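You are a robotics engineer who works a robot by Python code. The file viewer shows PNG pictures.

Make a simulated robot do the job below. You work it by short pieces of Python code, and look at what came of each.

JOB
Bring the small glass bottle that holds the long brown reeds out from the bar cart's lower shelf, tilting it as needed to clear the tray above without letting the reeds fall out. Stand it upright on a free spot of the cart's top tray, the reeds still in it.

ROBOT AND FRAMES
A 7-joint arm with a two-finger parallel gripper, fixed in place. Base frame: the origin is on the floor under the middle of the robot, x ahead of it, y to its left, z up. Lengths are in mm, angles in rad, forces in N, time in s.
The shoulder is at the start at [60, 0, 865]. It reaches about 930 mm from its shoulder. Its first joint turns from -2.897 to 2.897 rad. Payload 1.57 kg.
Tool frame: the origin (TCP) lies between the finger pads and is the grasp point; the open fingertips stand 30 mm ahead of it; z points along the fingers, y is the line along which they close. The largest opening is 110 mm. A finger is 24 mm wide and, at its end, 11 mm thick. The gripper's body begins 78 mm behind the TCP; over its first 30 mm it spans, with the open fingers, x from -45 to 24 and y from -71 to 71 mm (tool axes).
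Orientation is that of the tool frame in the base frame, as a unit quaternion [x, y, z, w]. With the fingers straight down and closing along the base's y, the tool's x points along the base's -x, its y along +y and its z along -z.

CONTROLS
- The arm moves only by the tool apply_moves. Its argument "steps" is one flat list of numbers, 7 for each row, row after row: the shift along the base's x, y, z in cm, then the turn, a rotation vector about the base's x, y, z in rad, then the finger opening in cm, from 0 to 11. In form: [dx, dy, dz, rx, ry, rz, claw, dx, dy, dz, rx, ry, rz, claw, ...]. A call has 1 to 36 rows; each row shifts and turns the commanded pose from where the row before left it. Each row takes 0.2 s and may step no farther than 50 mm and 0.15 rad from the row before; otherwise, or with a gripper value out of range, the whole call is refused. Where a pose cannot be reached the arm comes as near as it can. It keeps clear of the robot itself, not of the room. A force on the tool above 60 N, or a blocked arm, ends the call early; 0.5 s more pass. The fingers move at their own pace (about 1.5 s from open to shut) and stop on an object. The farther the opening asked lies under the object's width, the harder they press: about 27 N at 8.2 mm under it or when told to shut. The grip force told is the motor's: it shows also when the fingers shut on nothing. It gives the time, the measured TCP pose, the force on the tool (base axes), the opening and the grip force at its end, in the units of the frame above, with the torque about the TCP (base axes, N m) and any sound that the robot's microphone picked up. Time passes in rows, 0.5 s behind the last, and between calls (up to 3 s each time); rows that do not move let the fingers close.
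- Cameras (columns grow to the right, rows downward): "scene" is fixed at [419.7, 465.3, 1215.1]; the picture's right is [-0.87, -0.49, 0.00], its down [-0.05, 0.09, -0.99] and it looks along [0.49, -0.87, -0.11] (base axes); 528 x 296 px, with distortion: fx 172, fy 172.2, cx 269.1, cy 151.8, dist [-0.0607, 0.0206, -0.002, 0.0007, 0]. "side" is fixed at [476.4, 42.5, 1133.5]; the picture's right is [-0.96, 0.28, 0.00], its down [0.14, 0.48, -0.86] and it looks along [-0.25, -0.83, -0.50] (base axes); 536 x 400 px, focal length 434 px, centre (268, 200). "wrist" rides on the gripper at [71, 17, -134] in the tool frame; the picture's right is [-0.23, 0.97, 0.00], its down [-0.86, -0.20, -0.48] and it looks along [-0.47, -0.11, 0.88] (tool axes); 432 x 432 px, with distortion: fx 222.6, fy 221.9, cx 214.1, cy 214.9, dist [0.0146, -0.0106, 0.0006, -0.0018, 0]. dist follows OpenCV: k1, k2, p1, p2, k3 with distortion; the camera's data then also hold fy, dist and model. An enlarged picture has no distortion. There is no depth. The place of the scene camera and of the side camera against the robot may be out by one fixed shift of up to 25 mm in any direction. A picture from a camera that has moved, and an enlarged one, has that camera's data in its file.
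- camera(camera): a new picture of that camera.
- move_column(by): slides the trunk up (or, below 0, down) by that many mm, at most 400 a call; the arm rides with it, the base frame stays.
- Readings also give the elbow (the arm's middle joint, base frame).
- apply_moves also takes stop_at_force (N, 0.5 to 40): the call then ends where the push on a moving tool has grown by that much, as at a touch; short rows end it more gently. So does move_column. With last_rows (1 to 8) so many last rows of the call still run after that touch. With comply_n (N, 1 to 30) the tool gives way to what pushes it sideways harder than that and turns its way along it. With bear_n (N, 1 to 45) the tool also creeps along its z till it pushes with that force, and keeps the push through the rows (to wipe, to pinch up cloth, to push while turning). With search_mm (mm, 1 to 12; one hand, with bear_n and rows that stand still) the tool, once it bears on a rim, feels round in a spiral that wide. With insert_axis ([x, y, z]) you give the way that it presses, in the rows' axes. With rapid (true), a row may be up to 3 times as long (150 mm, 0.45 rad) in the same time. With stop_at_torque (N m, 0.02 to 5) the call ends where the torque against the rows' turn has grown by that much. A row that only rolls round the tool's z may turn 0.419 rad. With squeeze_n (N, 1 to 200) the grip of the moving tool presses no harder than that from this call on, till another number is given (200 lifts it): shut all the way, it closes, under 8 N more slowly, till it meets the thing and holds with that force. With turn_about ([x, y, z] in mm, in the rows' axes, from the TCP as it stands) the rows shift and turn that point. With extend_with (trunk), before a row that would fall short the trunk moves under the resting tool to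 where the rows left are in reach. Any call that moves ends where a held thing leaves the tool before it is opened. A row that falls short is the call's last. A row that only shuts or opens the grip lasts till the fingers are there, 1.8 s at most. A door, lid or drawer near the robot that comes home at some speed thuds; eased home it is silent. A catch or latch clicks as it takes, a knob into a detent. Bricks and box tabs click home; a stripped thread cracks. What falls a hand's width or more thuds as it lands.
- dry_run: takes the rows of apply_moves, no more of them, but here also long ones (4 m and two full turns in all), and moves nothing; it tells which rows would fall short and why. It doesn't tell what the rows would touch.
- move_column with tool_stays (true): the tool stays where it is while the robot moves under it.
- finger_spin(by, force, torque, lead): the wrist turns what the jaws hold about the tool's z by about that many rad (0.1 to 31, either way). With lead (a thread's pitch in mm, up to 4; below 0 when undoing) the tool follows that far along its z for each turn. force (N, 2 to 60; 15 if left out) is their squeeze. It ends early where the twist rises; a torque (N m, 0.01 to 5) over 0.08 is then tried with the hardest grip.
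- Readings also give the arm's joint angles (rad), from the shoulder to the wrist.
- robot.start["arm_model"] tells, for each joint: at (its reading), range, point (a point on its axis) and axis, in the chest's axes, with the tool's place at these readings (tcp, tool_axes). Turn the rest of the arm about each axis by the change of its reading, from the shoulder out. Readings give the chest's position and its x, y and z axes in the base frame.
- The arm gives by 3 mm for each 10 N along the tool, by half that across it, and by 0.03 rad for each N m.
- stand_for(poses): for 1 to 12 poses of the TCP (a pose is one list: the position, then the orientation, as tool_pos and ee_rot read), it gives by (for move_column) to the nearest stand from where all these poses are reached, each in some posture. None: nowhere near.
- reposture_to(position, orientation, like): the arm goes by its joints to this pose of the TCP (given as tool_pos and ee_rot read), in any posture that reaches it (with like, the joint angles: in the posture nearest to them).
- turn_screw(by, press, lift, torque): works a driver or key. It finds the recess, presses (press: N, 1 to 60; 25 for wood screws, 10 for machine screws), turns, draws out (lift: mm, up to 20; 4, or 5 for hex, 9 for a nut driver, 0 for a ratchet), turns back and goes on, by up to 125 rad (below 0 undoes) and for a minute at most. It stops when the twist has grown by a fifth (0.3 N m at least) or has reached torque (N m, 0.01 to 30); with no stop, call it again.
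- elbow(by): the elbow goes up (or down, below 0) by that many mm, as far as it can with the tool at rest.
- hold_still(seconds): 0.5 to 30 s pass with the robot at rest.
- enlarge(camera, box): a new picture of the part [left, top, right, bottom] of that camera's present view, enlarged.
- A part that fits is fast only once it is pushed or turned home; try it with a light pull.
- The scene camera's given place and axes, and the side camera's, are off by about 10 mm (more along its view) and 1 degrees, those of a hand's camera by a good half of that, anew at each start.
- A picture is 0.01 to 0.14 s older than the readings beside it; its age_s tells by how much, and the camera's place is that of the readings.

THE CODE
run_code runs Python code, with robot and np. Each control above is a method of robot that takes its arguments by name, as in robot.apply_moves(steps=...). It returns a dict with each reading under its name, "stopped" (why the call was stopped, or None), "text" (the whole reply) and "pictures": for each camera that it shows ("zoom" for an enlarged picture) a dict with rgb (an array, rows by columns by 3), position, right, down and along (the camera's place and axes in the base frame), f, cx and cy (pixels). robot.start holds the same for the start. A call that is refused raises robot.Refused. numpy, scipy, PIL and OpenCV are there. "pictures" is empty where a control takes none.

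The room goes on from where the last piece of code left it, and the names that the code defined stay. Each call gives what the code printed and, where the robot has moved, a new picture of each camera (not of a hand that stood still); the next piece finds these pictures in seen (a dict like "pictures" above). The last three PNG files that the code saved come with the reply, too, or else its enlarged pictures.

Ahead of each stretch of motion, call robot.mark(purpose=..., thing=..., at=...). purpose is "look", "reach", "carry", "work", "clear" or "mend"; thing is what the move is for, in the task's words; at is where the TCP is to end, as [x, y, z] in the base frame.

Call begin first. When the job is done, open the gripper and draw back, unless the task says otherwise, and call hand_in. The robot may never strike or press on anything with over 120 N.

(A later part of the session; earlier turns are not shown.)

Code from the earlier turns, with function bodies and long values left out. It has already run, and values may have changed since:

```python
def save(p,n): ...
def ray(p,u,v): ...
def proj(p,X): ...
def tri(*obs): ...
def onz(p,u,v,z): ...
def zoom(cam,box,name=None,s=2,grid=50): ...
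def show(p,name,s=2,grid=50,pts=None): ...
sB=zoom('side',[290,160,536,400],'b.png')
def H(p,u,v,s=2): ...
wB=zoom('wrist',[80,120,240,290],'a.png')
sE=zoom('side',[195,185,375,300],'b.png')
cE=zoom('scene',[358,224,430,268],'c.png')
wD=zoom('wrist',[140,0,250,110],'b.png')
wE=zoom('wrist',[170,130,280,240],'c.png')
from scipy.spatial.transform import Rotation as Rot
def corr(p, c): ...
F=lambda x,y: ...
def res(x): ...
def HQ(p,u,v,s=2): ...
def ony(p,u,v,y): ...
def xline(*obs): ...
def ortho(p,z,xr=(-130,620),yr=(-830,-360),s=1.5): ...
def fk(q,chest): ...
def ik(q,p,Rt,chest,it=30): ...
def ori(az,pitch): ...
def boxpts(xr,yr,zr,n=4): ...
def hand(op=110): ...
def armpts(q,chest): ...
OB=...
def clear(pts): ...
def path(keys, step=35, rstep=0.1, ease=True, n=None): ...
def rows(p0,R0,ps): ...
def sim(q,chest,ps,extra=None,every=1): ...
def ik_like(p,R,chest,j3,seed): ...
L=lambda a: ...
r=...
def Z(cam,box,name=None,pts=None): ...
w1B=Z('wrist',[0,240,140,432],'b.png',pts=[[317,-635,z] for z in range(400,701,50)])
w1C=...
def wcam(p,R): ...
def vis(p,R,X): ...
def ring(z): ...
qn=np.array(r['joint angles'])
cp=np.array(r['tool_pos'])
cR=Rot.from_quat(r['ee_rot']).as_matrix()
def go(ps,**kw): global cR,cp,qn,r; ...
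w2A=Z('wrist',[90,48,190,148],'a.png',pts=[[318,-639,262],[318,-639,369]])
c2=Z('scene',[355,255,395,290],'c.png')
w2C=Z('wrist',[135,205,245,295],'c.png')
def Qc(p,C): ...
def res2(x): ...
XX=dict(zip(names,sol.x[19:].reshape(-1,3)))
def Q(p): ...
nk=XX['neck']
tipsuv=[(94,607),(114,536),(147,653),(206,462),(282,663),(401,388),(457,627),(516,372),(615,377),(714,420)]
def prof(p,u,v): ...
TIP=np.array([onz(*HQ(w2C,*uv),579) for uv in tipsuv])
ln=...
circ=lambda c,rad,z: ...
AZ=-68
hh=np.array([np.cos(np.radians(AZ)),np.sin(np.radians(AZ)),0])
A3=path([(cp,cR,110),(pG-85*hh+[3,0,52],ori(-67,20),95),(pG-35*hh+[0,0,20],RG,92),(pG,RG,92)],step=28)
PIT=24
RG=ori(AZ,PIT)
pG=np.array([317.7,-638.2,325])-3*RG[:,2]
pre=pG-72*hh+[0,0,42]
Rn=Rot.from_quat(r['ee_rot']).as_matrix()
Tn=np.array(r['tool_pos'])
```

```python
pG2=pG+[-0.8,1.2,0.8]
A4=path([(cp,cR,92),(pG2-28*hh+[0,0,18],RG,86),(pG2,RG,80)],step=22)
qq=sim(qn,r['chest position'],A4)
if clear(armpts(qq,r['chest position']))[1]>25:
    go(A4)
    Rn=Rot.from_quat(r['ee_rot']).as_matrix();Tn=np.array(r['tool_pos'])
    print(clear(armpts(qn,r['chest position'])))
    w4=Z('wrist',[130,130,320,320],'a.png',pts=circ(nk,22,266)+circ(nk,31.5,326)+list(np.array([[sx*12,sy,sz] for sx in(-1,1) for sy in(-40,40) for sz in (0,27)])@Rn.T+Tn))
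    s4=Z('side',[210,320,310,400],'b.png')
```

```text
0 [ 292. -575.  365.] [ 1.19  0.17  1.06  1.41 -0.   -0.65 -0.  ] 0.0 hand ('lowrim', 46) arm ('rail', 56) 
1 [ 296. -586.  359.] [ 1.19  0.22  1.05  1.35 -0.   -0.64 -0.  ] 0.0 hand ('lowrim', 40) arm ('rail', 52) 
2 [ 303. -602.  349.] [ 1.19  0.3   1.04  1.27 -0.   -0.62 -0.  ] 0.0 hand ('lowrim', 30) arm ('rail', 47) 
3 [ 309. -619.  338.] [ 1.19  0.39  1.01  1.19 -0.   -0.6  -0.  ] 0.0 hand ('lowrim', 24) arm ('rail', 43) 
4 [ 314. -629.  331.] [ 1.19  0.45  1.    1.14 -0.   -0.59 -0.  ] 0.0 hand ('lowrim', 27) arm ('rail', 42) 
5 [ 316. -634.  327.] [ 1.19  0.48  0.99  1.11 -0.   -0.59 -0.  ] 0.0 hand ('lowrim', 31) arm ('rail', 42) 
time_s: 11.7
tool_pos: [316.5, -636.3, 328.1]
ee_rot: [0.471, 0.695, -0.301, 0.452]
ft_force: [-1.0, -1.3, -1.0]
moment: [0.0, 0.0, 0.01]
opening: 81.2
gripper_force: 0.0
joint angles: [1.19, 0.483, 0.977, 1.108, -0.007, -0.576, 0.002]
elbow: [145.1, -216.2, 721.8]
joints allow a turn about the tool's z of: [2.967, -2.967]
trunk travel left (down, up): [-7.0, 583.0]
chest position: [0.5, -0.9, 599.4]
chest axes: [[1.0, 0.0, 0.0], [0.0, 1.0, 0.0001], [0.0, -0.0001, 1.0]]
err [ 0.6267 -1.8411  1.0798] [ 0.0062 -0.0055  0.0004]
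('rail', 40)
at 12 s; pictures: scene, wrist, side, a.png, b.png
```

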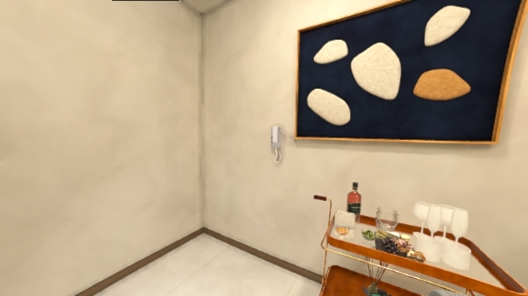

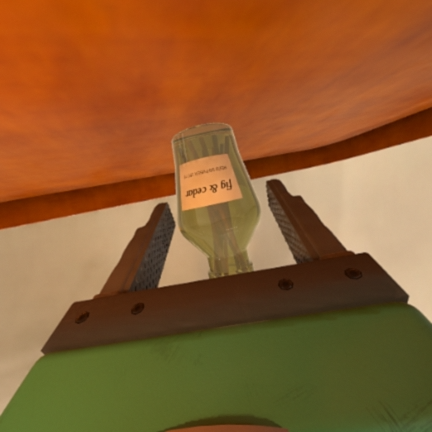

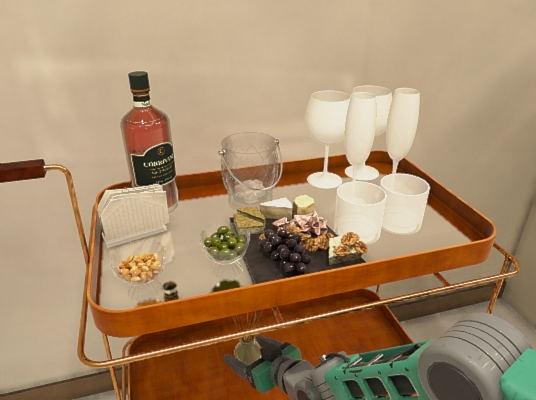

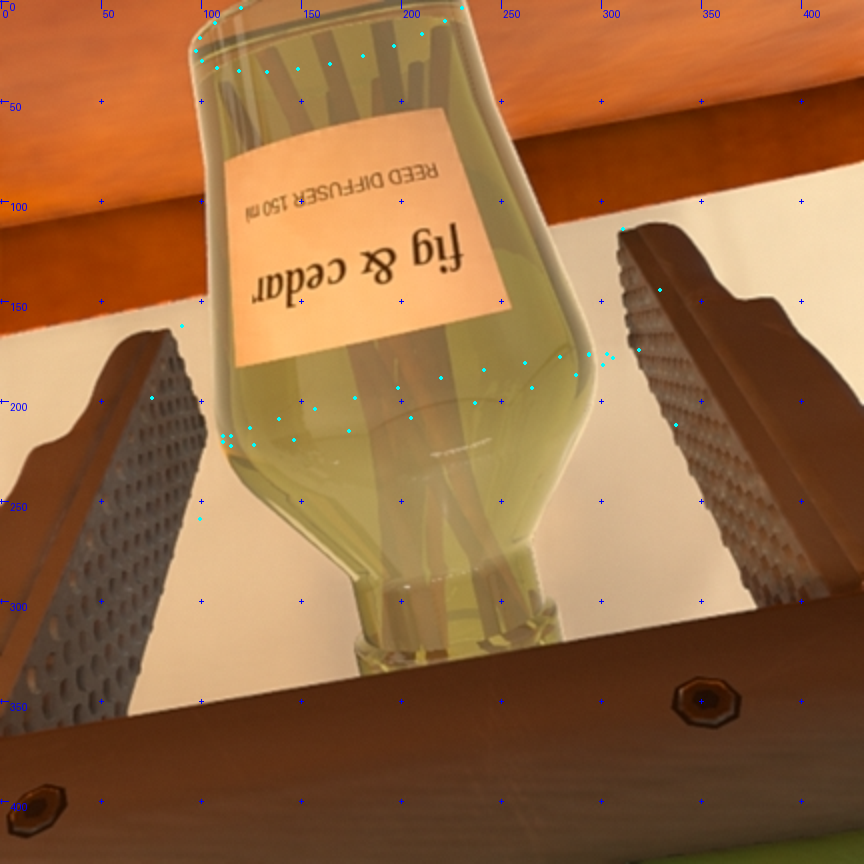

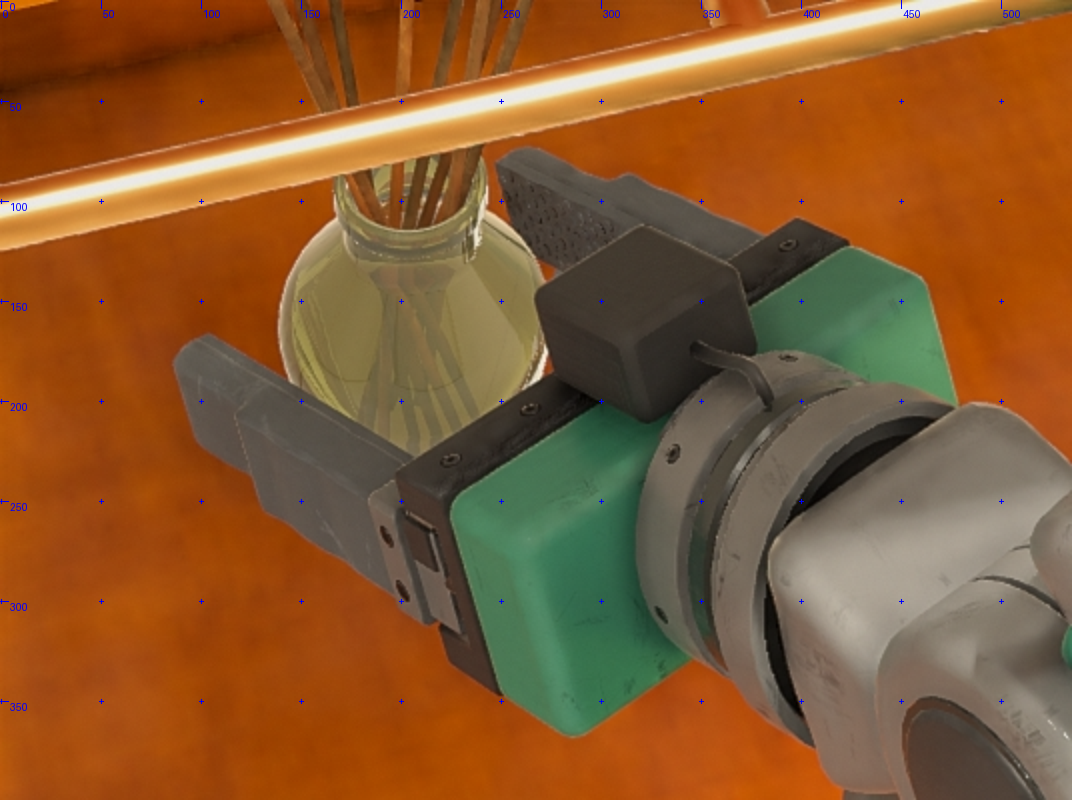

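```python
go([(cp,cR,0)],squeeze_n=22)
Rn=Rot.from_quat(r['ee_rot']).as_matrix();Tn=np.array(r['tool_pos'])
w5=Z('wrist',[130,110,320,300],'a.png',pts=circ(nk,22,266)+circ(nk,31.5,326))
Rg,Tg=Rn.copy(),Tn.copy()
BOT=(np.array(circ(nk,22.5,266)+circ(nk,25,287)+circ(nk,31.5,326)+circ(nk,17,370))-Tg)@Rg
REED=(np.array(sum([circ(nk,14+(z-370)*.33,z) for z in range(380,581,20)],[])+circ(nk,55,586)+circ(nk,25,592))-Tg)@Rg
ex=lambda p,R:('bottle',clear(BOT@R.T+p),'reeds',clear(REED@R.T+p))
def pol(rad,az,z): return np.array([60.5+rad*np.cos(np.radians(az)),-.8+rad*np.sin(np.radians(az)),z])
A5=path([(cp,cR,0),(pol(668,-68,356),RG,0),(pol(605,-67.5,380),ori(-67.5,PIT),0),(pol(520,-61,382),ori(-61,PIT),0),(pol(480,-47,382),ori(-47,PIT),0),(pol(475,-34,390),ori(-34,PIT),0)],step=25)
qq=sim(qn,r['chest position'],A5,extra=ex)
print(robot.dry_run(steps=rows(cp,cR,A5))['text'])
```

```text
time_s: 13.1
tool_pos: [316.7, -636.0, 328.1]
ee_rot: [0.471, 0.695, -0.301, 0.452]
ft_force: [0.2, 1.9, 0.5]
mean force: [0.01, 0.12, -0.01]
moment: [0.0, 0.03, 0.04]
opening: 62.4
gripper_force: 21.0
joint angles: [1.189, 0.483, 0.977, 1.108, -0.005, -0.576, 0.002]
elbow: [147.9, -212.2, 718.2]
joints allow a turn about the tool's z of: [2.967, -2.967]
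trunk travel left (down, up): [-7.0, 583.0]
chest position: [0.5, -0.9, 599.4]
chest axes: [[1.0, 0.0, 0.0], [0.0, 1.0, 0.0001], [0.0, -0.0001, 1.0]]
err [ 0.8267 -1.5411  1.0798] [ 0.0062 -0.0055  0.0004]
0 [ 315. -632.  336.] [ 1.19  0.44  0.99  1.14 -0.   -0.58 -0.  ] 0.0 hand ('lowrim', 32) arm ('rail', 39) ('bottle', ('floor', 6), 'reeds', ('bar1', 63))
1 [ 312. -625.  351.] [ 1.19  0.37  1.    1.19 -0.   -0.58 -0.  ] 0.0 hand ('lowrim', 37) arm ('rail', 37) ('bottle', ('floor', 21), 'reeds', ('bar1', 48))
2 [ 306. -609.  365.] [ 1.19  0.28  1.02  1.28 -0.   -0.59 -0.  ] 0.0 hand ('lowrim', 45) arm ('rail', 39) ('bottle', ('floor', 35), 'reeds', ('bar1', 35))
3 [ 297. -586.  375.] [ 1.19  0.17  1.05  1.38 -0.01 -0.61 -0.01] 0.0 hand ('lowrim', 56) arm ('rail', 46) ('bottle', ('floor', 46), 'reeds', ('bar1', 24))
4 [ 292. -562.  380.] [ 1.18  0.09  1.07  1.47 -0.   -0.64 -0.  ] 0.0 hand ('lowrim', 63) arm ('rail', 58) ('bottle', ('floor', 51), 'reeds', ('bar1', 19))
5 [ 293. -538.  381.] [ 1.16  0.02  1.09  1.55  0.01 -0.67  0.01] 0.0 hand ('lowrim', 67) arm ('rail', 71) ('bottle', ('floor', 51), 'reeds', ('bar1', 18))
6 [ 297. -513.  381.] [ 1.13 -0.04  1.11  1.62  0.01 -0.7   0.01] 0.0 hand ('lowrim', 77) arm ('rail', 86) ('bottle', ('floor', 52), 'reeds', ('bar1', 18))
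7 [ 303. -488.  382.] [ 1.1  -0.1   1.13  1.69  0.01 -0.73  0.01] 0.0 hand ('base', 78) arm ('rail', 100) ('bottle', ('lowrim', 49), 'reeds', ('bar1', 17))
8 [ 310. -464.  382.] [ 1.08 -0.15  1.14  1.76  0.   -0.76  0.  ] 0.0 hand ('base', 66) arm ('rail', 114) ('bottle', ('lowrim', 31), 'reeds', ('bar1', 17))
9 [ 318. -442.  382.] [ 1.04 -0.18  1.14  1.81 -0.   -0.78 -0.  ] 0.0 hand ('base', 60) arm ('rail', 126) ('bottle', ('lowrim', 24), 'reeds', ('bar1', 17))
10 [ 330. -422.  382.] [ 1.   -0.21  1.15  1.85 -0.   -0.8  -0.  ] 0.0 hand ('base', 59) arm ('rail', 137) ('bottle', ('lowrim', 24), 'reeds', ('bar1', 17))
11 [ 345. -402.  382.] [ 0.96 -0.23  1.15  1.88 -0.   -0.81 -0.  ] 0.0 hand ('base', 59) arm ('rail', 147) ('bottle', ('lowrim', 24), 'reeds', ('bar1', 17))
12 [ 362. -383.  382.] [ 0.9  -0.25  1.15  1.9  -0.   -0.82 -0.  ] 0.0 hand ('base', 59) arm ('rail', 156) ('bottle', ('lowrim', 26), 'reeds', ('rail', 17))
13 [ 379. -363.  382.] [ 0.85 -0.26  1.15  1.91 -0.   -0.82 -0.  ] 0.0 hand ('base', 59) arm ('rail', 165) ('bottle', ('lowrim', 37), 'reeds', ('rail', 17))
14 [ 394. -344.  382.] [ 0.8  -0.27  1.15  1.93  0.   -0.83  0.  ] 0.0 hand ('base', 61) arm ('base', 168) ('bottle', ('lowrim', 53), 'reeds', ('rail', 21))
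15 [ 409. -324.  383.] [ 0.75 -0.28  1.15  1.94  0.01 -0.83  0.01] 0.0 hand ('base', 65) arm ('base', 168) ('bottle', ('lowrim', 72), 'reeds', ('rail', 22))
16 [ 424. -305.  385.] [ 0.69 -0.29  1.15  1.95  0.01 -0.83  0.01] 0.0 hand ('base', 71) arm ('base', 170) ('bottle', ('lowrail', 90), 'reeds', ('rail', 25))
17 [ 439. -286.  387.] [ 0.64 -0.29  1.14  1.96  0.01 -0.82  0.01] 0.0 hand ('base', 78) arm ('base', 172) ('bottle', ('lowrail', 104), 'reeds', ('rail', 26))
18 [ 449. -273.  389.] [ 0.61 -0.3   1.14  1.96  0.   -0.82  0.  ] 0.0 hand ('base', 83) arm ('base', 174) ('bottle', ('lowrail', 115), 'reeds', ('rail', 33))
19 [ 454. -266.  390.] [ 0.59 -0.3   1.14  1.96  0.   -0.81  0.  ] 0.0 hand ('base', 86) arm ('base', 175) ('bottle', ('lowrail', 120), 'reeds', ('rail', 38))
every row is in reach
at 13 s; pictures: scene, wrist, side, a.png
```

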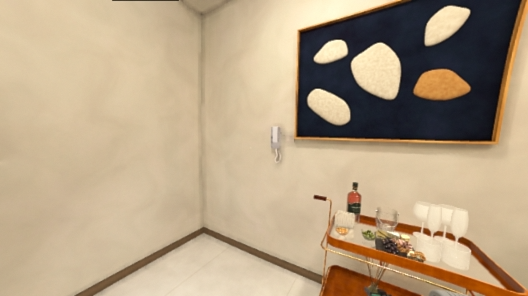

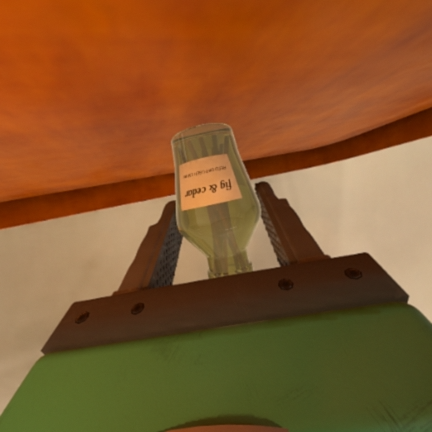

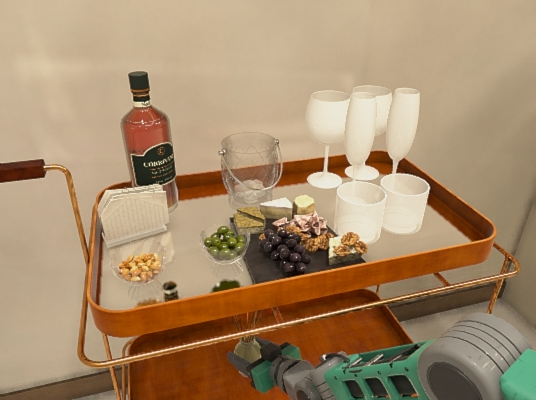

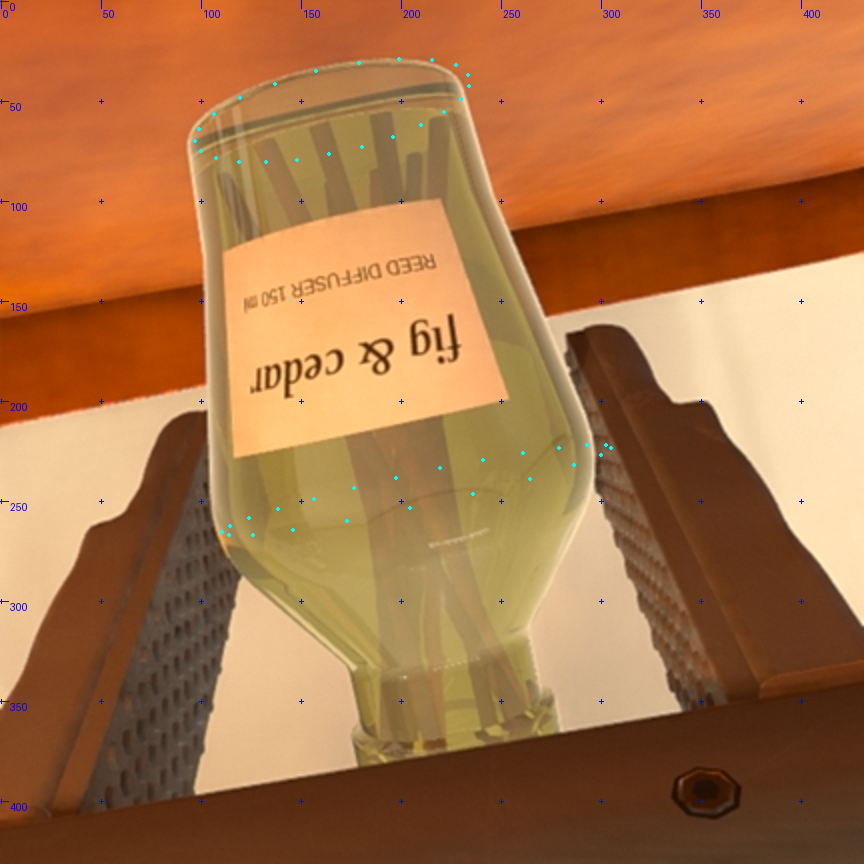

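```python
robot.mark(purpose='carry',thing='small glass bottle with the reeds',at=L(pol(475,-33,390)))
A5=path([(cp,cR,0),(pol(668,-68,353),RG,0),(pol(610,-67.5,374),ori(-67.5,PIT),0),(pol(540,-64,378),ori(-64,PIT),0)],step=20)
go(A5)
Rn=Rot.from_quat(r['ee_rot']).as_matrix();Tn=np.array(r['tool_pos'])
TIPt=(TIP-Tg)@Rg
w6=Z('wrist',[130,110,320,300],'a.png',pts=BOT@Rn.T+Tn)
c6=Z('scene',[355,250,430,296],'b.png',pts=TIPt@Rn.T+Tn)
s6=Z('side',[200,280,360,400],'c.png',pts=TIPt@Rn.T+Tn)
```

```text
time_s: 15.8
tool_pos: [297.6, -485.7, 378.8]
ee_rot: [0.447, 0.712, -0.285, 0.46]
ft_force: [-0.2, 0.3, -2.1]
moment: [0.0, 0.01, -0.01]
opening: 62.3
gripper_force: 21.2
joint angles: [1.119, -0.084, 1.115, 1.705, -0.005, -0.742, 0.0]
elbow: [122.4, -128.9, 806.1]
joints allow a turn about the tool's z of: [2.967, -2.967]
trunk travel left (down, up): [-7.0, 583.0]
chest position: [0.5, -0.9, 599.4]
chest axes: [[1.0, 0.0, 0.0], [0.0, 1.0, 0.0001], [0.0, -0.0001, 1.0]]
err [0.3796 0.4488 0.8   ] [ 0.0096 -0.0013 -0.0007]
at 16 s; pictures: scene, wrist, side, a.png, b.png, c.png
```

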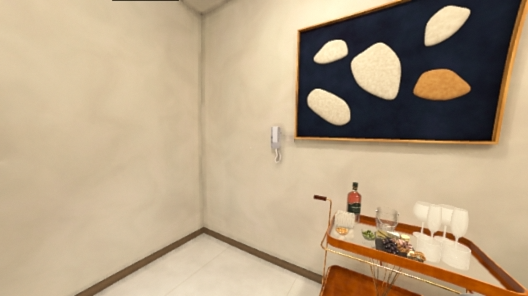

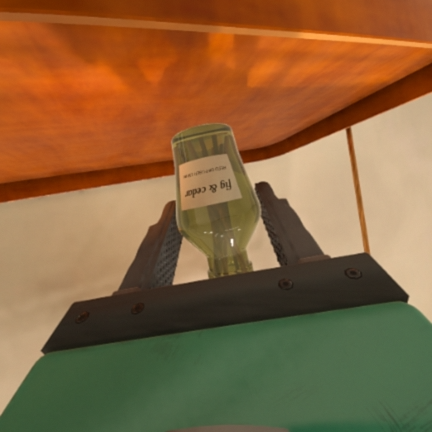

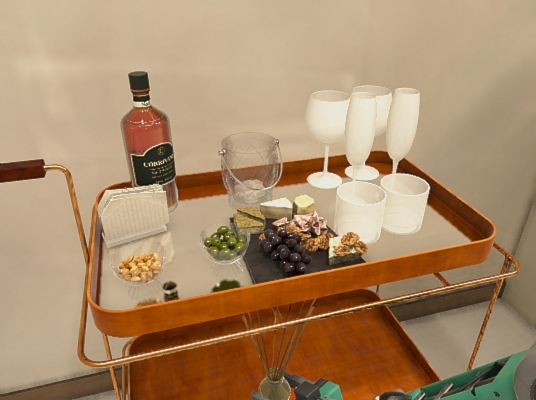

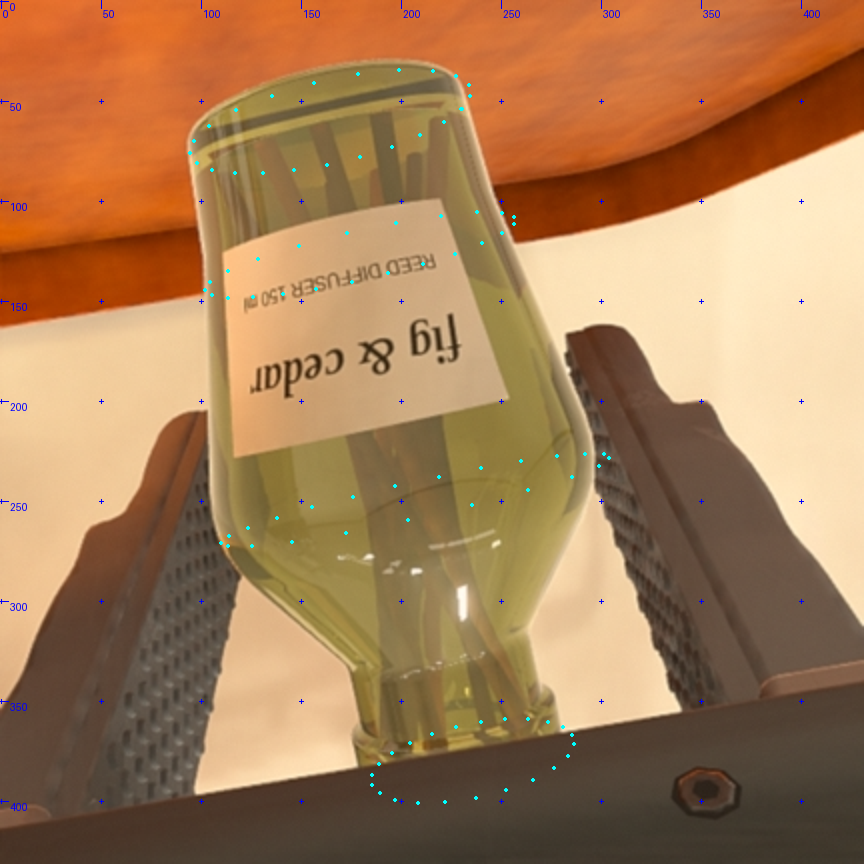

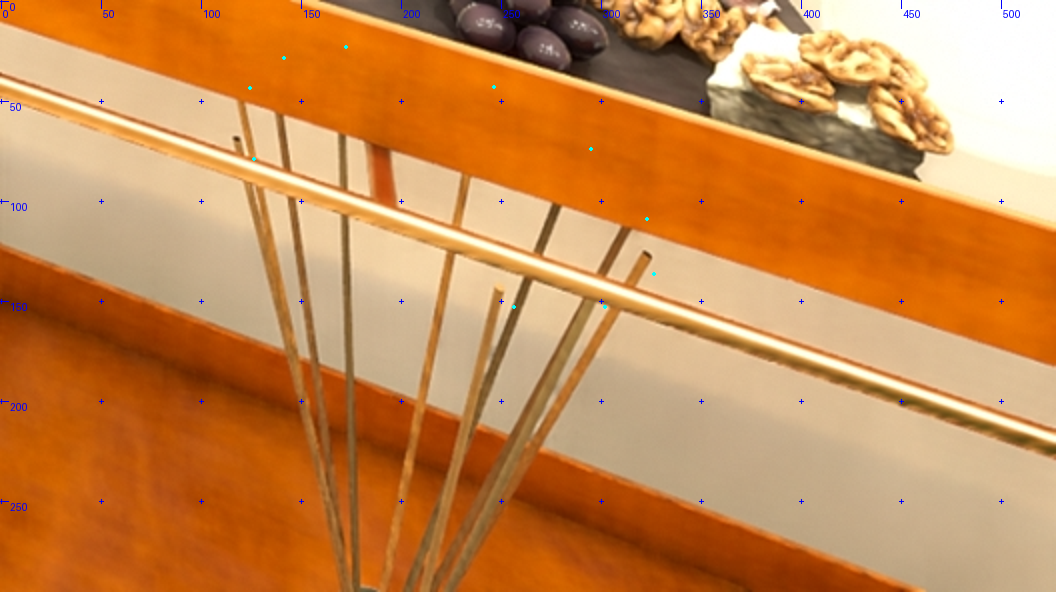

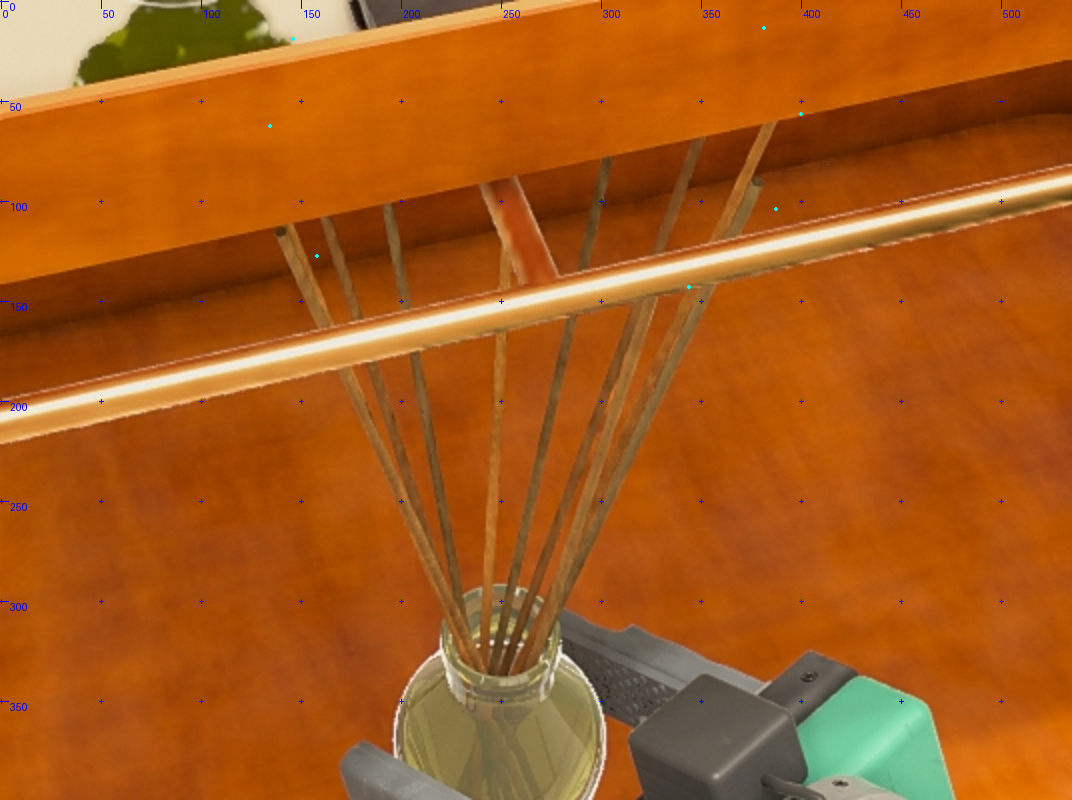

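```python
def moved(p):
    M=Rn@Rg.T;q=dict(p);q['position']=M@(p['position']-Tg)+Tn
    for k in('right','down','along'):q[k]=M@p[k]
    return q
wq=moved(Q(w2C))
W=lambda i:(wq,tipsuv[i][0]/2-.5,tipsuv[i][1]/2-.5)
print(tri(W(9),HQ(c6,237,138),HQ(s6,281,231)))
print(tri(W(6),HQ(c6,499,289)));print(tri(W(2),HQ(c6,647,254)));print(tri(W(4),HQ(s6,757,182)))
w6b=Z('wrist',[0,0,432,200],'a.png',pts=[[x,-420,294] for x in range(150,420,20)])
wf=robot.camera(camera='wrist')['pictures']['wrist'];wf['cam']=2;wf['R']=Rn
show(Q(wf),'b.png',pts=[[x,-420,294] for x in range(150,420,20)])
```

```text
(array([ 367. , -459.4,  632.3]), [1.7, 1.0, 1.2])
(array([ 283.2, -421.6,  632.1]), [1.4, 1.4])
(array([ 233.3, -469.5,  632.9]), [0.2, 0.2])
(array([ 253. , -441. ,  633.3]), [0.5, 0.5])
at 16 s; pictures: a.png, b.png
```

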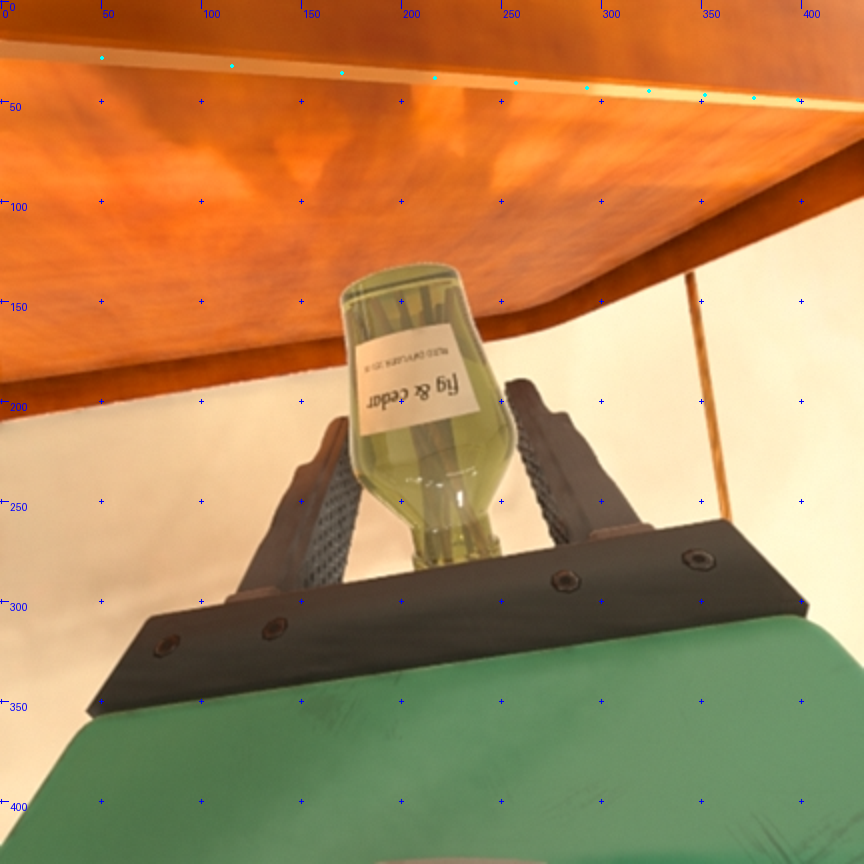

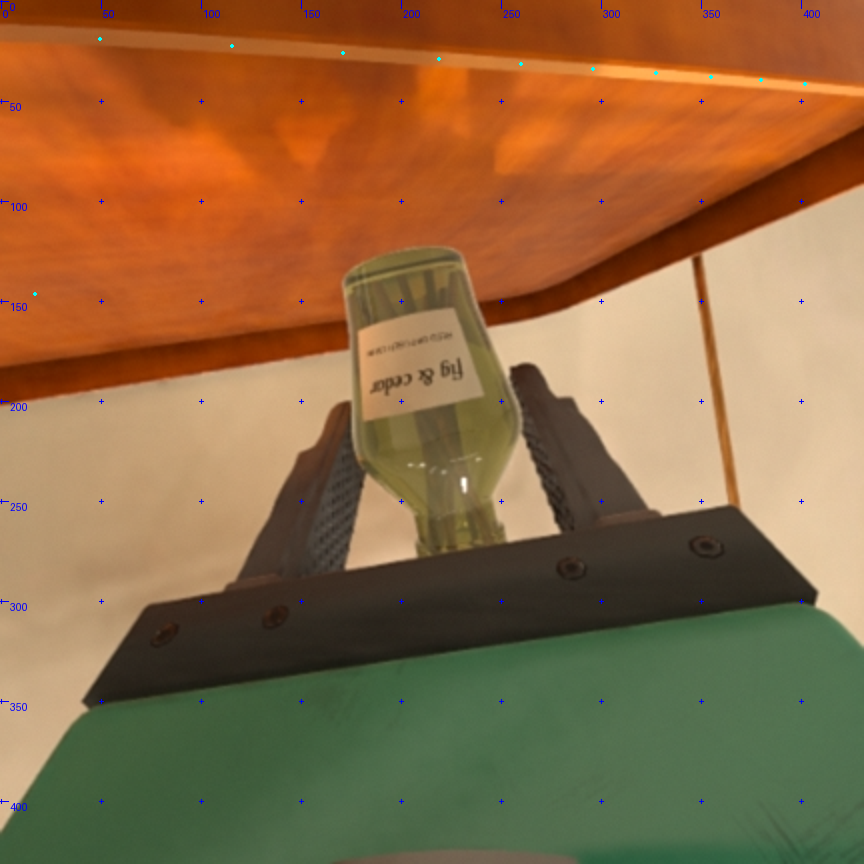

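```python
A6=path([(cp,cR,0),(pol(492,-52,378),ori(-52,PIT),0),(pol(470,-34,383),ori(-34,PIT),0)],step=25)
qq=sim(qn,r['chest position'],A6,extra=ex,every=3)
d=robot.dry_run(steps=rows(cp,cR,A6))['text'];print(d)
if d.startswith('every'):
    go(A6)
    Rn=Rot.from_quat(r['ee_rot']).as_matrix();Tn=np.array(r['tool_pos'])
    print(min(clear(REED@Rn.T+Tn+[0,0,dz])[1] for dz in range(0,400,10)))
```

```text
0 [ 302. -479.  378.] [ 1.1  -0.1   1.12  1.72 -0.   -0.76 -0.  ] 0.0 hand ('base', 70) arm ('rail', 105) ('bottle', ('lowrim', 40), 'reeds', ('bar1', 21))
3 [ 338. -425.  378.] [ 0.99 -0.17  1.14  1.82 -0.   -0.8  -0.  ] 0.0 hand ('base', 55) arm ('rail', 134) ('bottle', ('lowrim', 20), 'reeds', ('bar1', 21))
6 [ 380. -364.  378.] [ 0.85 -0.23  1.15  1.91  0.   -0.84  0.  ] 0.0 hand ('base', 56) arm ('base', 164) ('bottle', ('lowrim', 34), 'reeds', ('rail', 21))
9 [ 422. -304.  381.] [ 0.69 -0.26  1.14  1.96  0.01 -0.85  0.01] 0.0 hand ('base', 66) arm ('base', 166) ('bottle', ('lowrail', 88), 'reeds', ('rail', 30))
12 [ 450. -264.  383.] [ 0.59 -0.28  1.14  1.97  0.   -0.84  0.  ] 0.0 hand ('base', 78) arm ('base', 169) ('bottle', ('lowrail', 118), 'reeds', ('rail', 44))
every row is in reach
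time_s: 18.9
tool_pos: [451.4, -263.5, 384.5]
ee_rot: [0.244, 0.804, -0.157, 0.519]
ft_force: [0.7, 0.1, -3.2]
moment: [-0.01, 0.0, -0.02]
opening: 62.3
gripper_force: 21.1
joint angles: [0.613, -0.262, 1.122, 1.972, -0.035, -0.836, -0.035]
elbow: [144.5, -58.3, 823.1]
joints allow a turn about the tool's z of: [2.967, -2.967]
trunk travel left (down, up): [-7.0, 583.0]
chest position: [0.5, -0.8, 599.4]
chest axes: [[1.0, 0.0, -0.0001], [0.0, 1.0, 0.0], [0.0001, 0.0, 1.0]]
err [1.2523 0.1207 1.5   ] [0.0039 0.0043 0.0046]
34
at 19 s; pictures: scene, wrist, side
```

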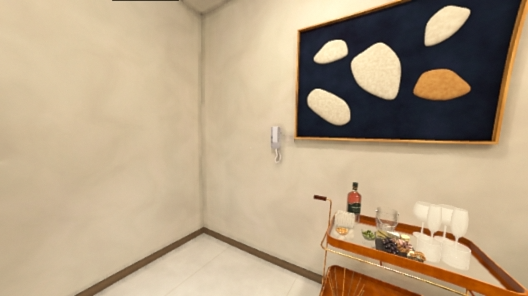

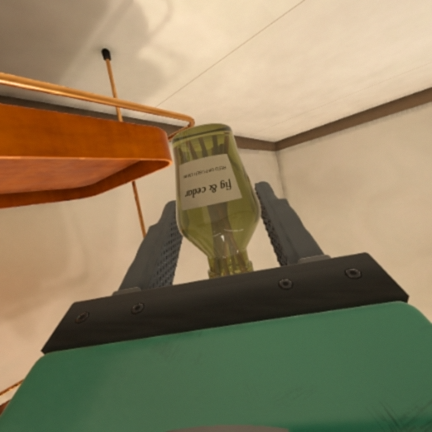

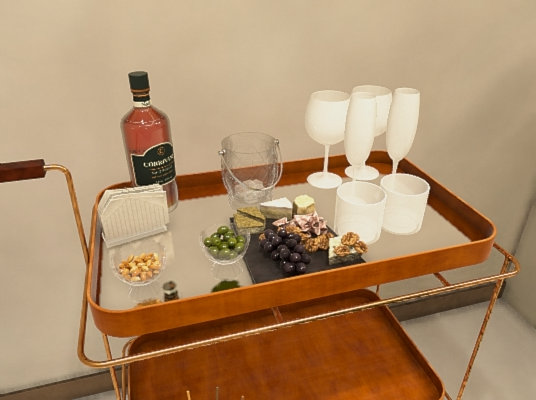

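```python
PL=np.array([-27,-474.])
pp=circ(PL,22.5,690)+circ(XX['t2'],41,770)+circ(XX['t2'],38,690)+circ(XX['t1'],41,770)+[[-88,y,720] for y in range(-700,-450,25)]+[[x,-423,720] for x in range(-50,200,25)]
s7=Z('side',[350,150,530,290],'a.png',pts=pp)
c7=Z('scene',[420,225,528,296],'b.png',pts=pp)
robot.mark(purpose='carry',thing='small glass bottle with the reeds',at=L(cp+[0,0,400]))
r=robot.move_column(by=400);print(r['text']);qn=np.array(r['joint angles']);cp=cp+[0,0,400]
```

```text
time_s: 25.8
tool_pos: [451.1, -265.9, 781.9]
ee_rot: [0.244, 0.804, -0.157, 0.518]
ft_force: [-0.4, -0.4, -1.9]
moment: [-0.03, 0.02, -0.03]
opening: 62.3
gripper_force: 20.9
joint angles: [0.607, -0.258, 1.093, 1.991, -0.028, -0.831, -0.028]
elbow: [144.3, -57.2, 1224.6]
trunk travel left (down, up): [-407.0, 183.0]
chest position: [0.7, 0.2, 994.6]
chest axes: [[1.0, 0.0, -0.0001], [0.0, 1.0, 0.0001], [0.0001, -0.0001, 1.0]]
at 26 s; pictures: scene, wrist, side, a.png, b.png
```

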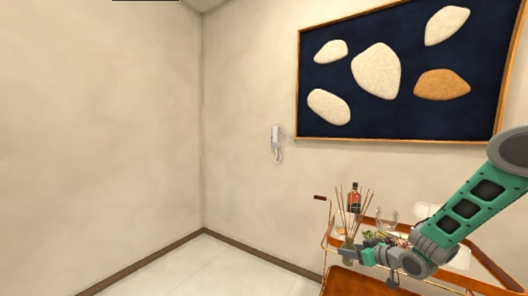

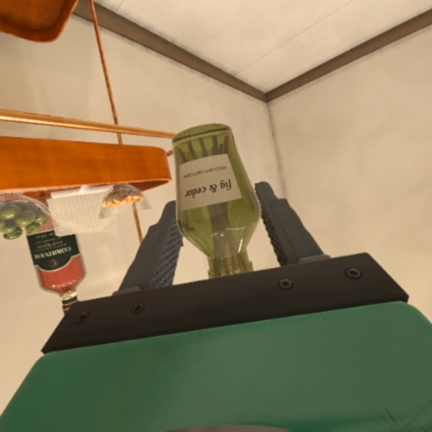

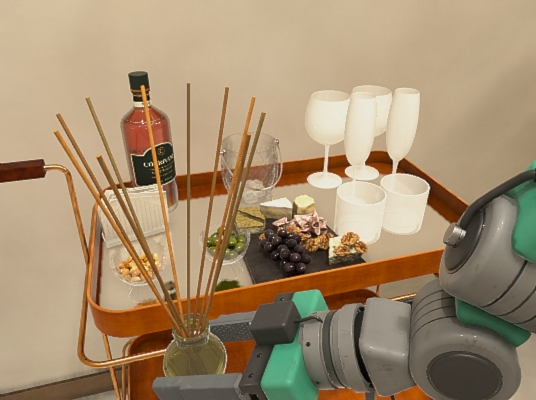

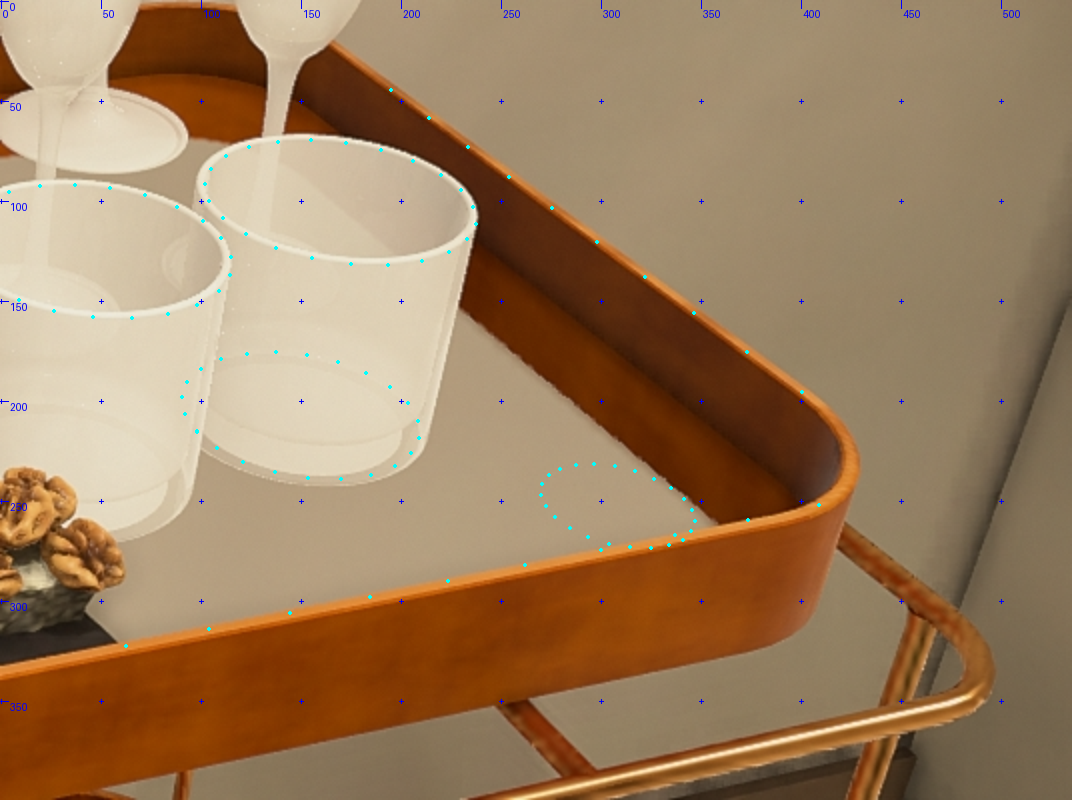

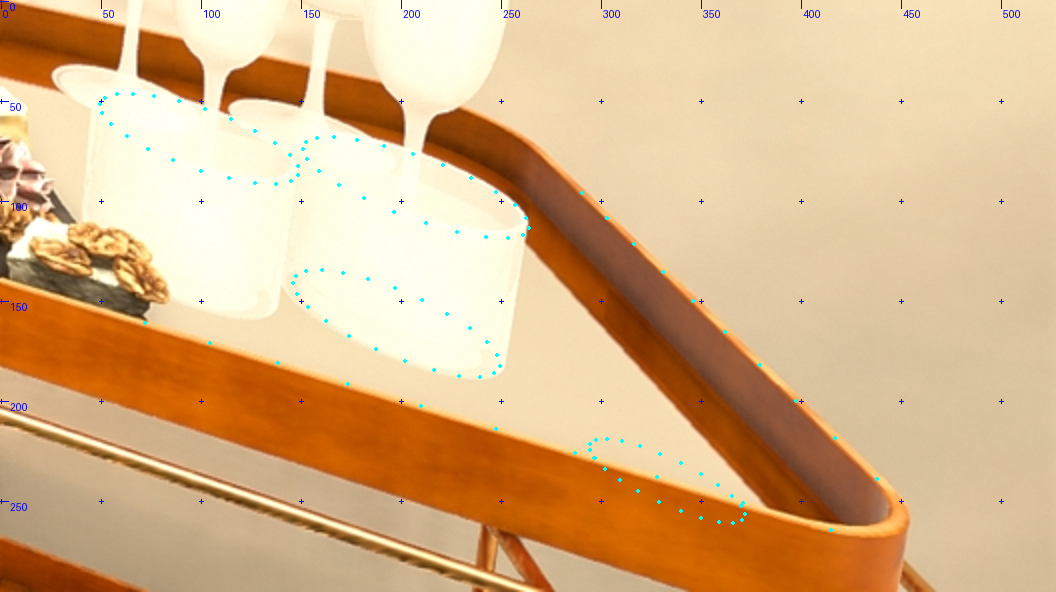

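```python
OB2={'rail':((-125,620),(-393,-381),(663,676)),'frim':((-90,582),(-427,-419),(671,722)),'rrim':((-92,-85),(-800,-419),(671,722)),'food':((150,580),(-800,-435),(690,745)),'bowls':((325,580),(-800,-445),(690,780))}
CY={'t1':(128.5,-543,42,772),'t2':(40,-548,42,772),'f1':(97,-640,32,925),'f2':(8,-640,32,925)}
def clear(pts):
    out={}
    for k,b in OB2.items():
        b=np.array(b);d=np.maximum(b[:,0]-pts,pts-b[:,1]);out[k]=(np.linalg.norm(np.maximum(d,0),axis=1)+np.minimum(d.max(1),0)).min()
    for k,(x,y,rad,top) in CY.items():
        d=np.stack([np.hypot(pts[:,0]-x,pts[:,1]-y)-rad,pts[:,2]-top],1);out[k]=(np.linalg.norm(np.maximum(d,0),axis=1)+np.minimum(d.max(1),0)).min()
    k=min(out,key=out.get);return k,round(out[k])
for xy in([-27,-470],[-30,-472],[-32,-475],[-25,-466]):
    for az in(-100,-92,-84):
        R=ori(az,PIT);p=np.r_[xy,752.]-2.5*R[:,2]
        print(xy,az,clear(hand(82)@R.T+p),ex(p,R))
AZP=-93;RP=ori(AZP,PIT);pP=np.array([-30,-469.5,752.])
cp=np.array(r['tool_pos'])
A7=path([(cp,cR,0),(pol(458,-58,822),ori(-57,PIT),0),(pol(452,-82,842),ori(-80,PIT),0),(pP+[8,8,84],ori(-92,PIT),0),(pP+[0,0,48],RP,0)],step=30)
qq=sim(qn,r['chest position'],A7,extra=ex,every=2)
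print(robot.dry_run(steps=rows(cp,cR,A7+[(pP,RP,0),(pP+[3,85,45],RP,0)]))['text'])
```

```text
[-27, -470] -100 ('t2', 3) ('bottle', ('frim', 18), 'reeds', ('t2', 54))
[-27, -470] -92 ('t2', 7) ('bottle', ('frim', 18), 'reeds', ('t2', 54))
[-27, -470] -84 ('rrim', 11) ('bottle', ('frim', 18), 'reeds', ('t2', 54))
[-30, -472] -100 ('t2', 2) ('bottle', ('frim', 20), 'reeds', ('t2', 55))
[-30, -472] -92 ('t2', 6) ('bottle', ('frim', 20), 'reeds', ('t2', 55))
[-30, -472] -84 ('rrim', 10) ('bottle', ('frim', 20), 'reeds', ('t2', 55))
[-32, -475] -100 ('t2', 1) ('bottle', ('frim', 23), 'reeds', ('t2', 54))
[-32, -475] -92 ('t2', 4) ('bottle', ('frim', 23), 'reeds', ('t2', 54))
[-32, -475] -84 ('rrim', 9) ('bottle', ('frim', 23), 'reeds', ('t2', 54))
[-25, -466] -100 ('t2', 5) ('bottle', ('frim', 14), 'reeds', ('t2', 56))
[-25, -466] -92 ('t2', 10) ('bottle', ('frim', 14), 'reeds', ('t2', 56))
[-25, -466] -84 ('rrim', 13) ('bottle', ('frim', 14), 'reeds', ('t2', 56))
0 [ 445. -273.  784.] [ 0.63 -0.26  1.09  2.   -0.03 -0.84 -0.03] 0.0 hand ('rail', 106) arm ('bowls', 273) ('bottle', ('rail', 95), 'reeds', ('bowls', 164))
2 [ 412. -309.  796.] [ 0.75 -0.31  1.07  2.04 -0.06 -0.81 -0.06] 0.0 hand ('frim', 83) arm ('food', 267) ('bottle', ('rail', 75), 'reeds', ('bowls', 136))
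4 [ 370. -347.  808.] [ 0.88 -0.35  1.04  2.08 -0.08 -0.78 -0.08] 0.0 hand ('bowls', 55) arm ('food', 260) ('bottle', ('frim', 53), 'reeds', ('bowls', 113))
6 [ 324. -378.  818.] [ 1.01 -0.39  1.02  2.12 -0.08 -0.75 -0.08] 0.0 hand ('bowls', 36) arm ('food', 259) ('bottle', ('food', 34), 'reeds', ('bowls', 102))
8 [ 276. -402.  827.] [ 1.12 -0.43  1.    2.16 -0.07 -0.73 -0.07] 0.0 hand ('bowls', 46) arm ('food', 260) ('bottle', ('food', 21), 'reeds', ('bowls', 109))
10 [ 223. -423.  834.] [ 1.24 -0.46  0.97  2.19 -0.06 -0.71 -0.06] 0.0 hand ('food', 66) arm ('food', 266) ('bottle', ('food', 27), 'reeds', ('bowls', 137))
12 [ 167. -440.  840.] [ 1.38 -0.47  0.96  2.2  -0.08 -0.69 -0.08] 0.0 hand ('t1', 54) arm ('frim', 275) ('bottle', ('food', 33), 'reeds', ('t1', 130))
14 [ 110. -450.  842.] [ 1.56 -0.48  0.96  2.2  -0.16 -0.68 -0.16] 0.0 hand ('t1', 58) arm ('frim', 274) ('bottle', ('t1', 29), 'reeds', ('f1', 123))
16 [  43. -455.  841.] [ 1.81 -0.47  0.99  2.16 -0.34 -0.65 -0.33] 0.0 hand ('t2', 55) arm ('frim', 271) ('bottle', ('t2', 27), 'reeds', ('f2', 121))
18 [ -13. -459.  838.] [ 1.99 -0.44  1.03  2.09 -0.45 -0.61 -0.44] 0.0 hand ('t2', 49) arm ('frim', 267) ('bottle', ('t2', 37), 'reeds', ('f2', 114))
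20 [ -29. -467.  811.] [ 2.02 -0.34  1.1   1.99 -0.47 -0.67 -0.47] 0.0 hand ('t2', 28) arm ('frim', 239) ('bottle', ('frim', 34), 'reeds', ('f2', 100))
21 [ -30. -470.  800.] [ 2.02 -0.3   1.13  1.95 -0.47 -0.7  -0.48] 0.0 hand ('t2', 22) arm ('frim', 227) ('bottle', ('frim', 28), 'reeds', ('t2', 91))
every row is in reach
at 26 s; pictures: scene, wrist, side
```

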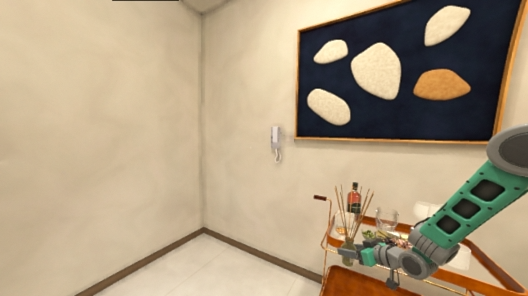

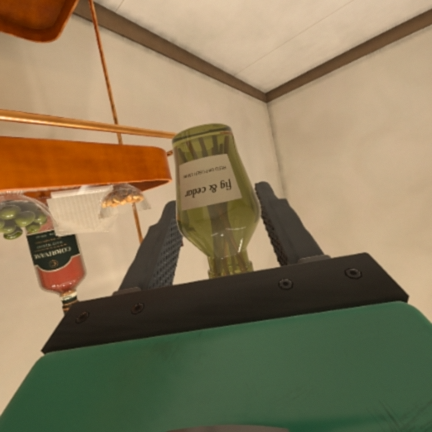

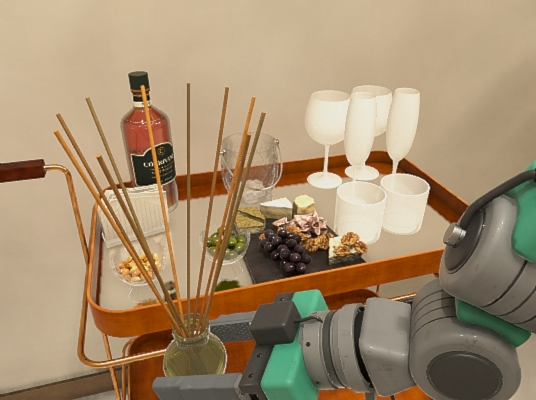

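```python
AZP=-88;RP=ori(AZP,PIT);PL=np.array([-28,-467.]);pP=np.r_[PL,752.]+[0,2.3,0]
print(clear(hand(80)@RP.T+pP),ex(pP,RP))
A7=path([(cp,cR,0),(pol(452,-56,828),ori(-54,PIT),0),(pol(446,-82,842),ori(-77,PIT),0),(pP+[10,7,82],ori(-87,PIT),0),(pP+[0,0,46],RP,0)],step=30)
qq=sim(qn,r['chest position'],A7,extra=ex,every=3)
d=robot.dry_run(steps=rows(cp,cR,A7+[(pP,RP,0),(pP+[-3,85,45],RP,0)]))['text'];print(d)
if d.startswith('every'):
    robot.mark(purpose='carry',thing='small glass bottle with the reeds',at=L(pP))
    go(A7)
    Rn=Rot.from_quat(r['ee_rot']).as_matrix();Tn=np.array(r['tool_pos'])
    pp=circ(PL,22.5,690)+circ(XX['t2'],41,770)+circ(XX['t2'],38,690)+[[-88,y,720] for y in range(-700,-450,25)]+[[x,-423,720] for x in range(-50,100,25)]
    w8=Z('wrist',[30,20,380,300],'a.png',pts=pp)
    s8=Z('side',[370,130,536,290],'b.png',pts=BOT@Rn.T+Tn)
    print('bottle axis',Rn@Rg.T@[0,0,1])
```

```text
('rrim', 10) ('bottle', ('frim', 15), 'reeds', ('t2', 56))
0 [ 444. -273.  785.] [ 0.63 -0.27  1.09  2.   -0.03 -0.84 -0.03] 0.0 hand ('rail', 107) arm ('bowls', 274) ('bottle', ('rail', 96), 'reeds', ('bowls', 164))
3 [ 387. -326.  810.] [ 0.84 -0.36  1.04  2.09 -0.09 -0.78 -0.1 ] 0.0 hand ('bowls', 74) arm ('food', 269) ('bottle', ('frim', 73), 'reeds', ('bowls', 129))
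6 [ 316. -374.  828.] [ 1.05 -0.44  1.    2.17 -0.15 -0.73 -0.15] 0.0 hand ('bowls', 47) arm ('food', 266) ('bottle', ('food', 42), 'reeds', ('bowls', 113))
9 [ 237. -410.  836.] [ 1.27 -0.48  0.98  2.21 -0.18 -0.7  -0.18] 0.0 hand ('bowls', 63) arm ('food', 268) ('bottle', ('food', 30), 'reeds', ('bowls', 132))
12 [ 150. -437.  842.] [ 1.53 -0.5   0.98  2.21 -0.27 -0.67 -0.27] 0.0 hand ('t1', 57) arm ('frim', 273) ('bottle', ('food', 34), 'reeds', ('t1', 130))
15 [  53. -449.  841.] [ 1.9  -0.5   1.04  2.14 -0.51 -0.59 -0.5 ] 0.0 hand ('t2', 55) arm ('frim', 268) ('bottle', ('t2', 33), 'reeds', ('t2', 127))
18 [ -21. -459.  831.] [ 2.12 -0.42  1.11  2.01 -0.64 -0.53 -0.63] 0.0 hand ('t2', 46) arm ('frim', 257) ('bottle', ('t2', 41), 'reeds', ('f2', 112))
20 [ -28. -465.  798.] [ 2.13 -0.31  1.2   1.89 -0.67 -0.6  -0.69] 0.0 hand ('t2', 26) arm ('frim', 225) ('bottle', ('frim', 23), 'reeds', ('t2', 91))
would fall short: row 23 (row 23: the arm would meet the robot's body; short by 33.0 mm and 0.0 rad; the last pose is in reach with the trunk moved by 50.0 mm; with extend_with the robot looks for a place from which the rows are in reach)
at 26 s; pictures: scene, wrist, side
```

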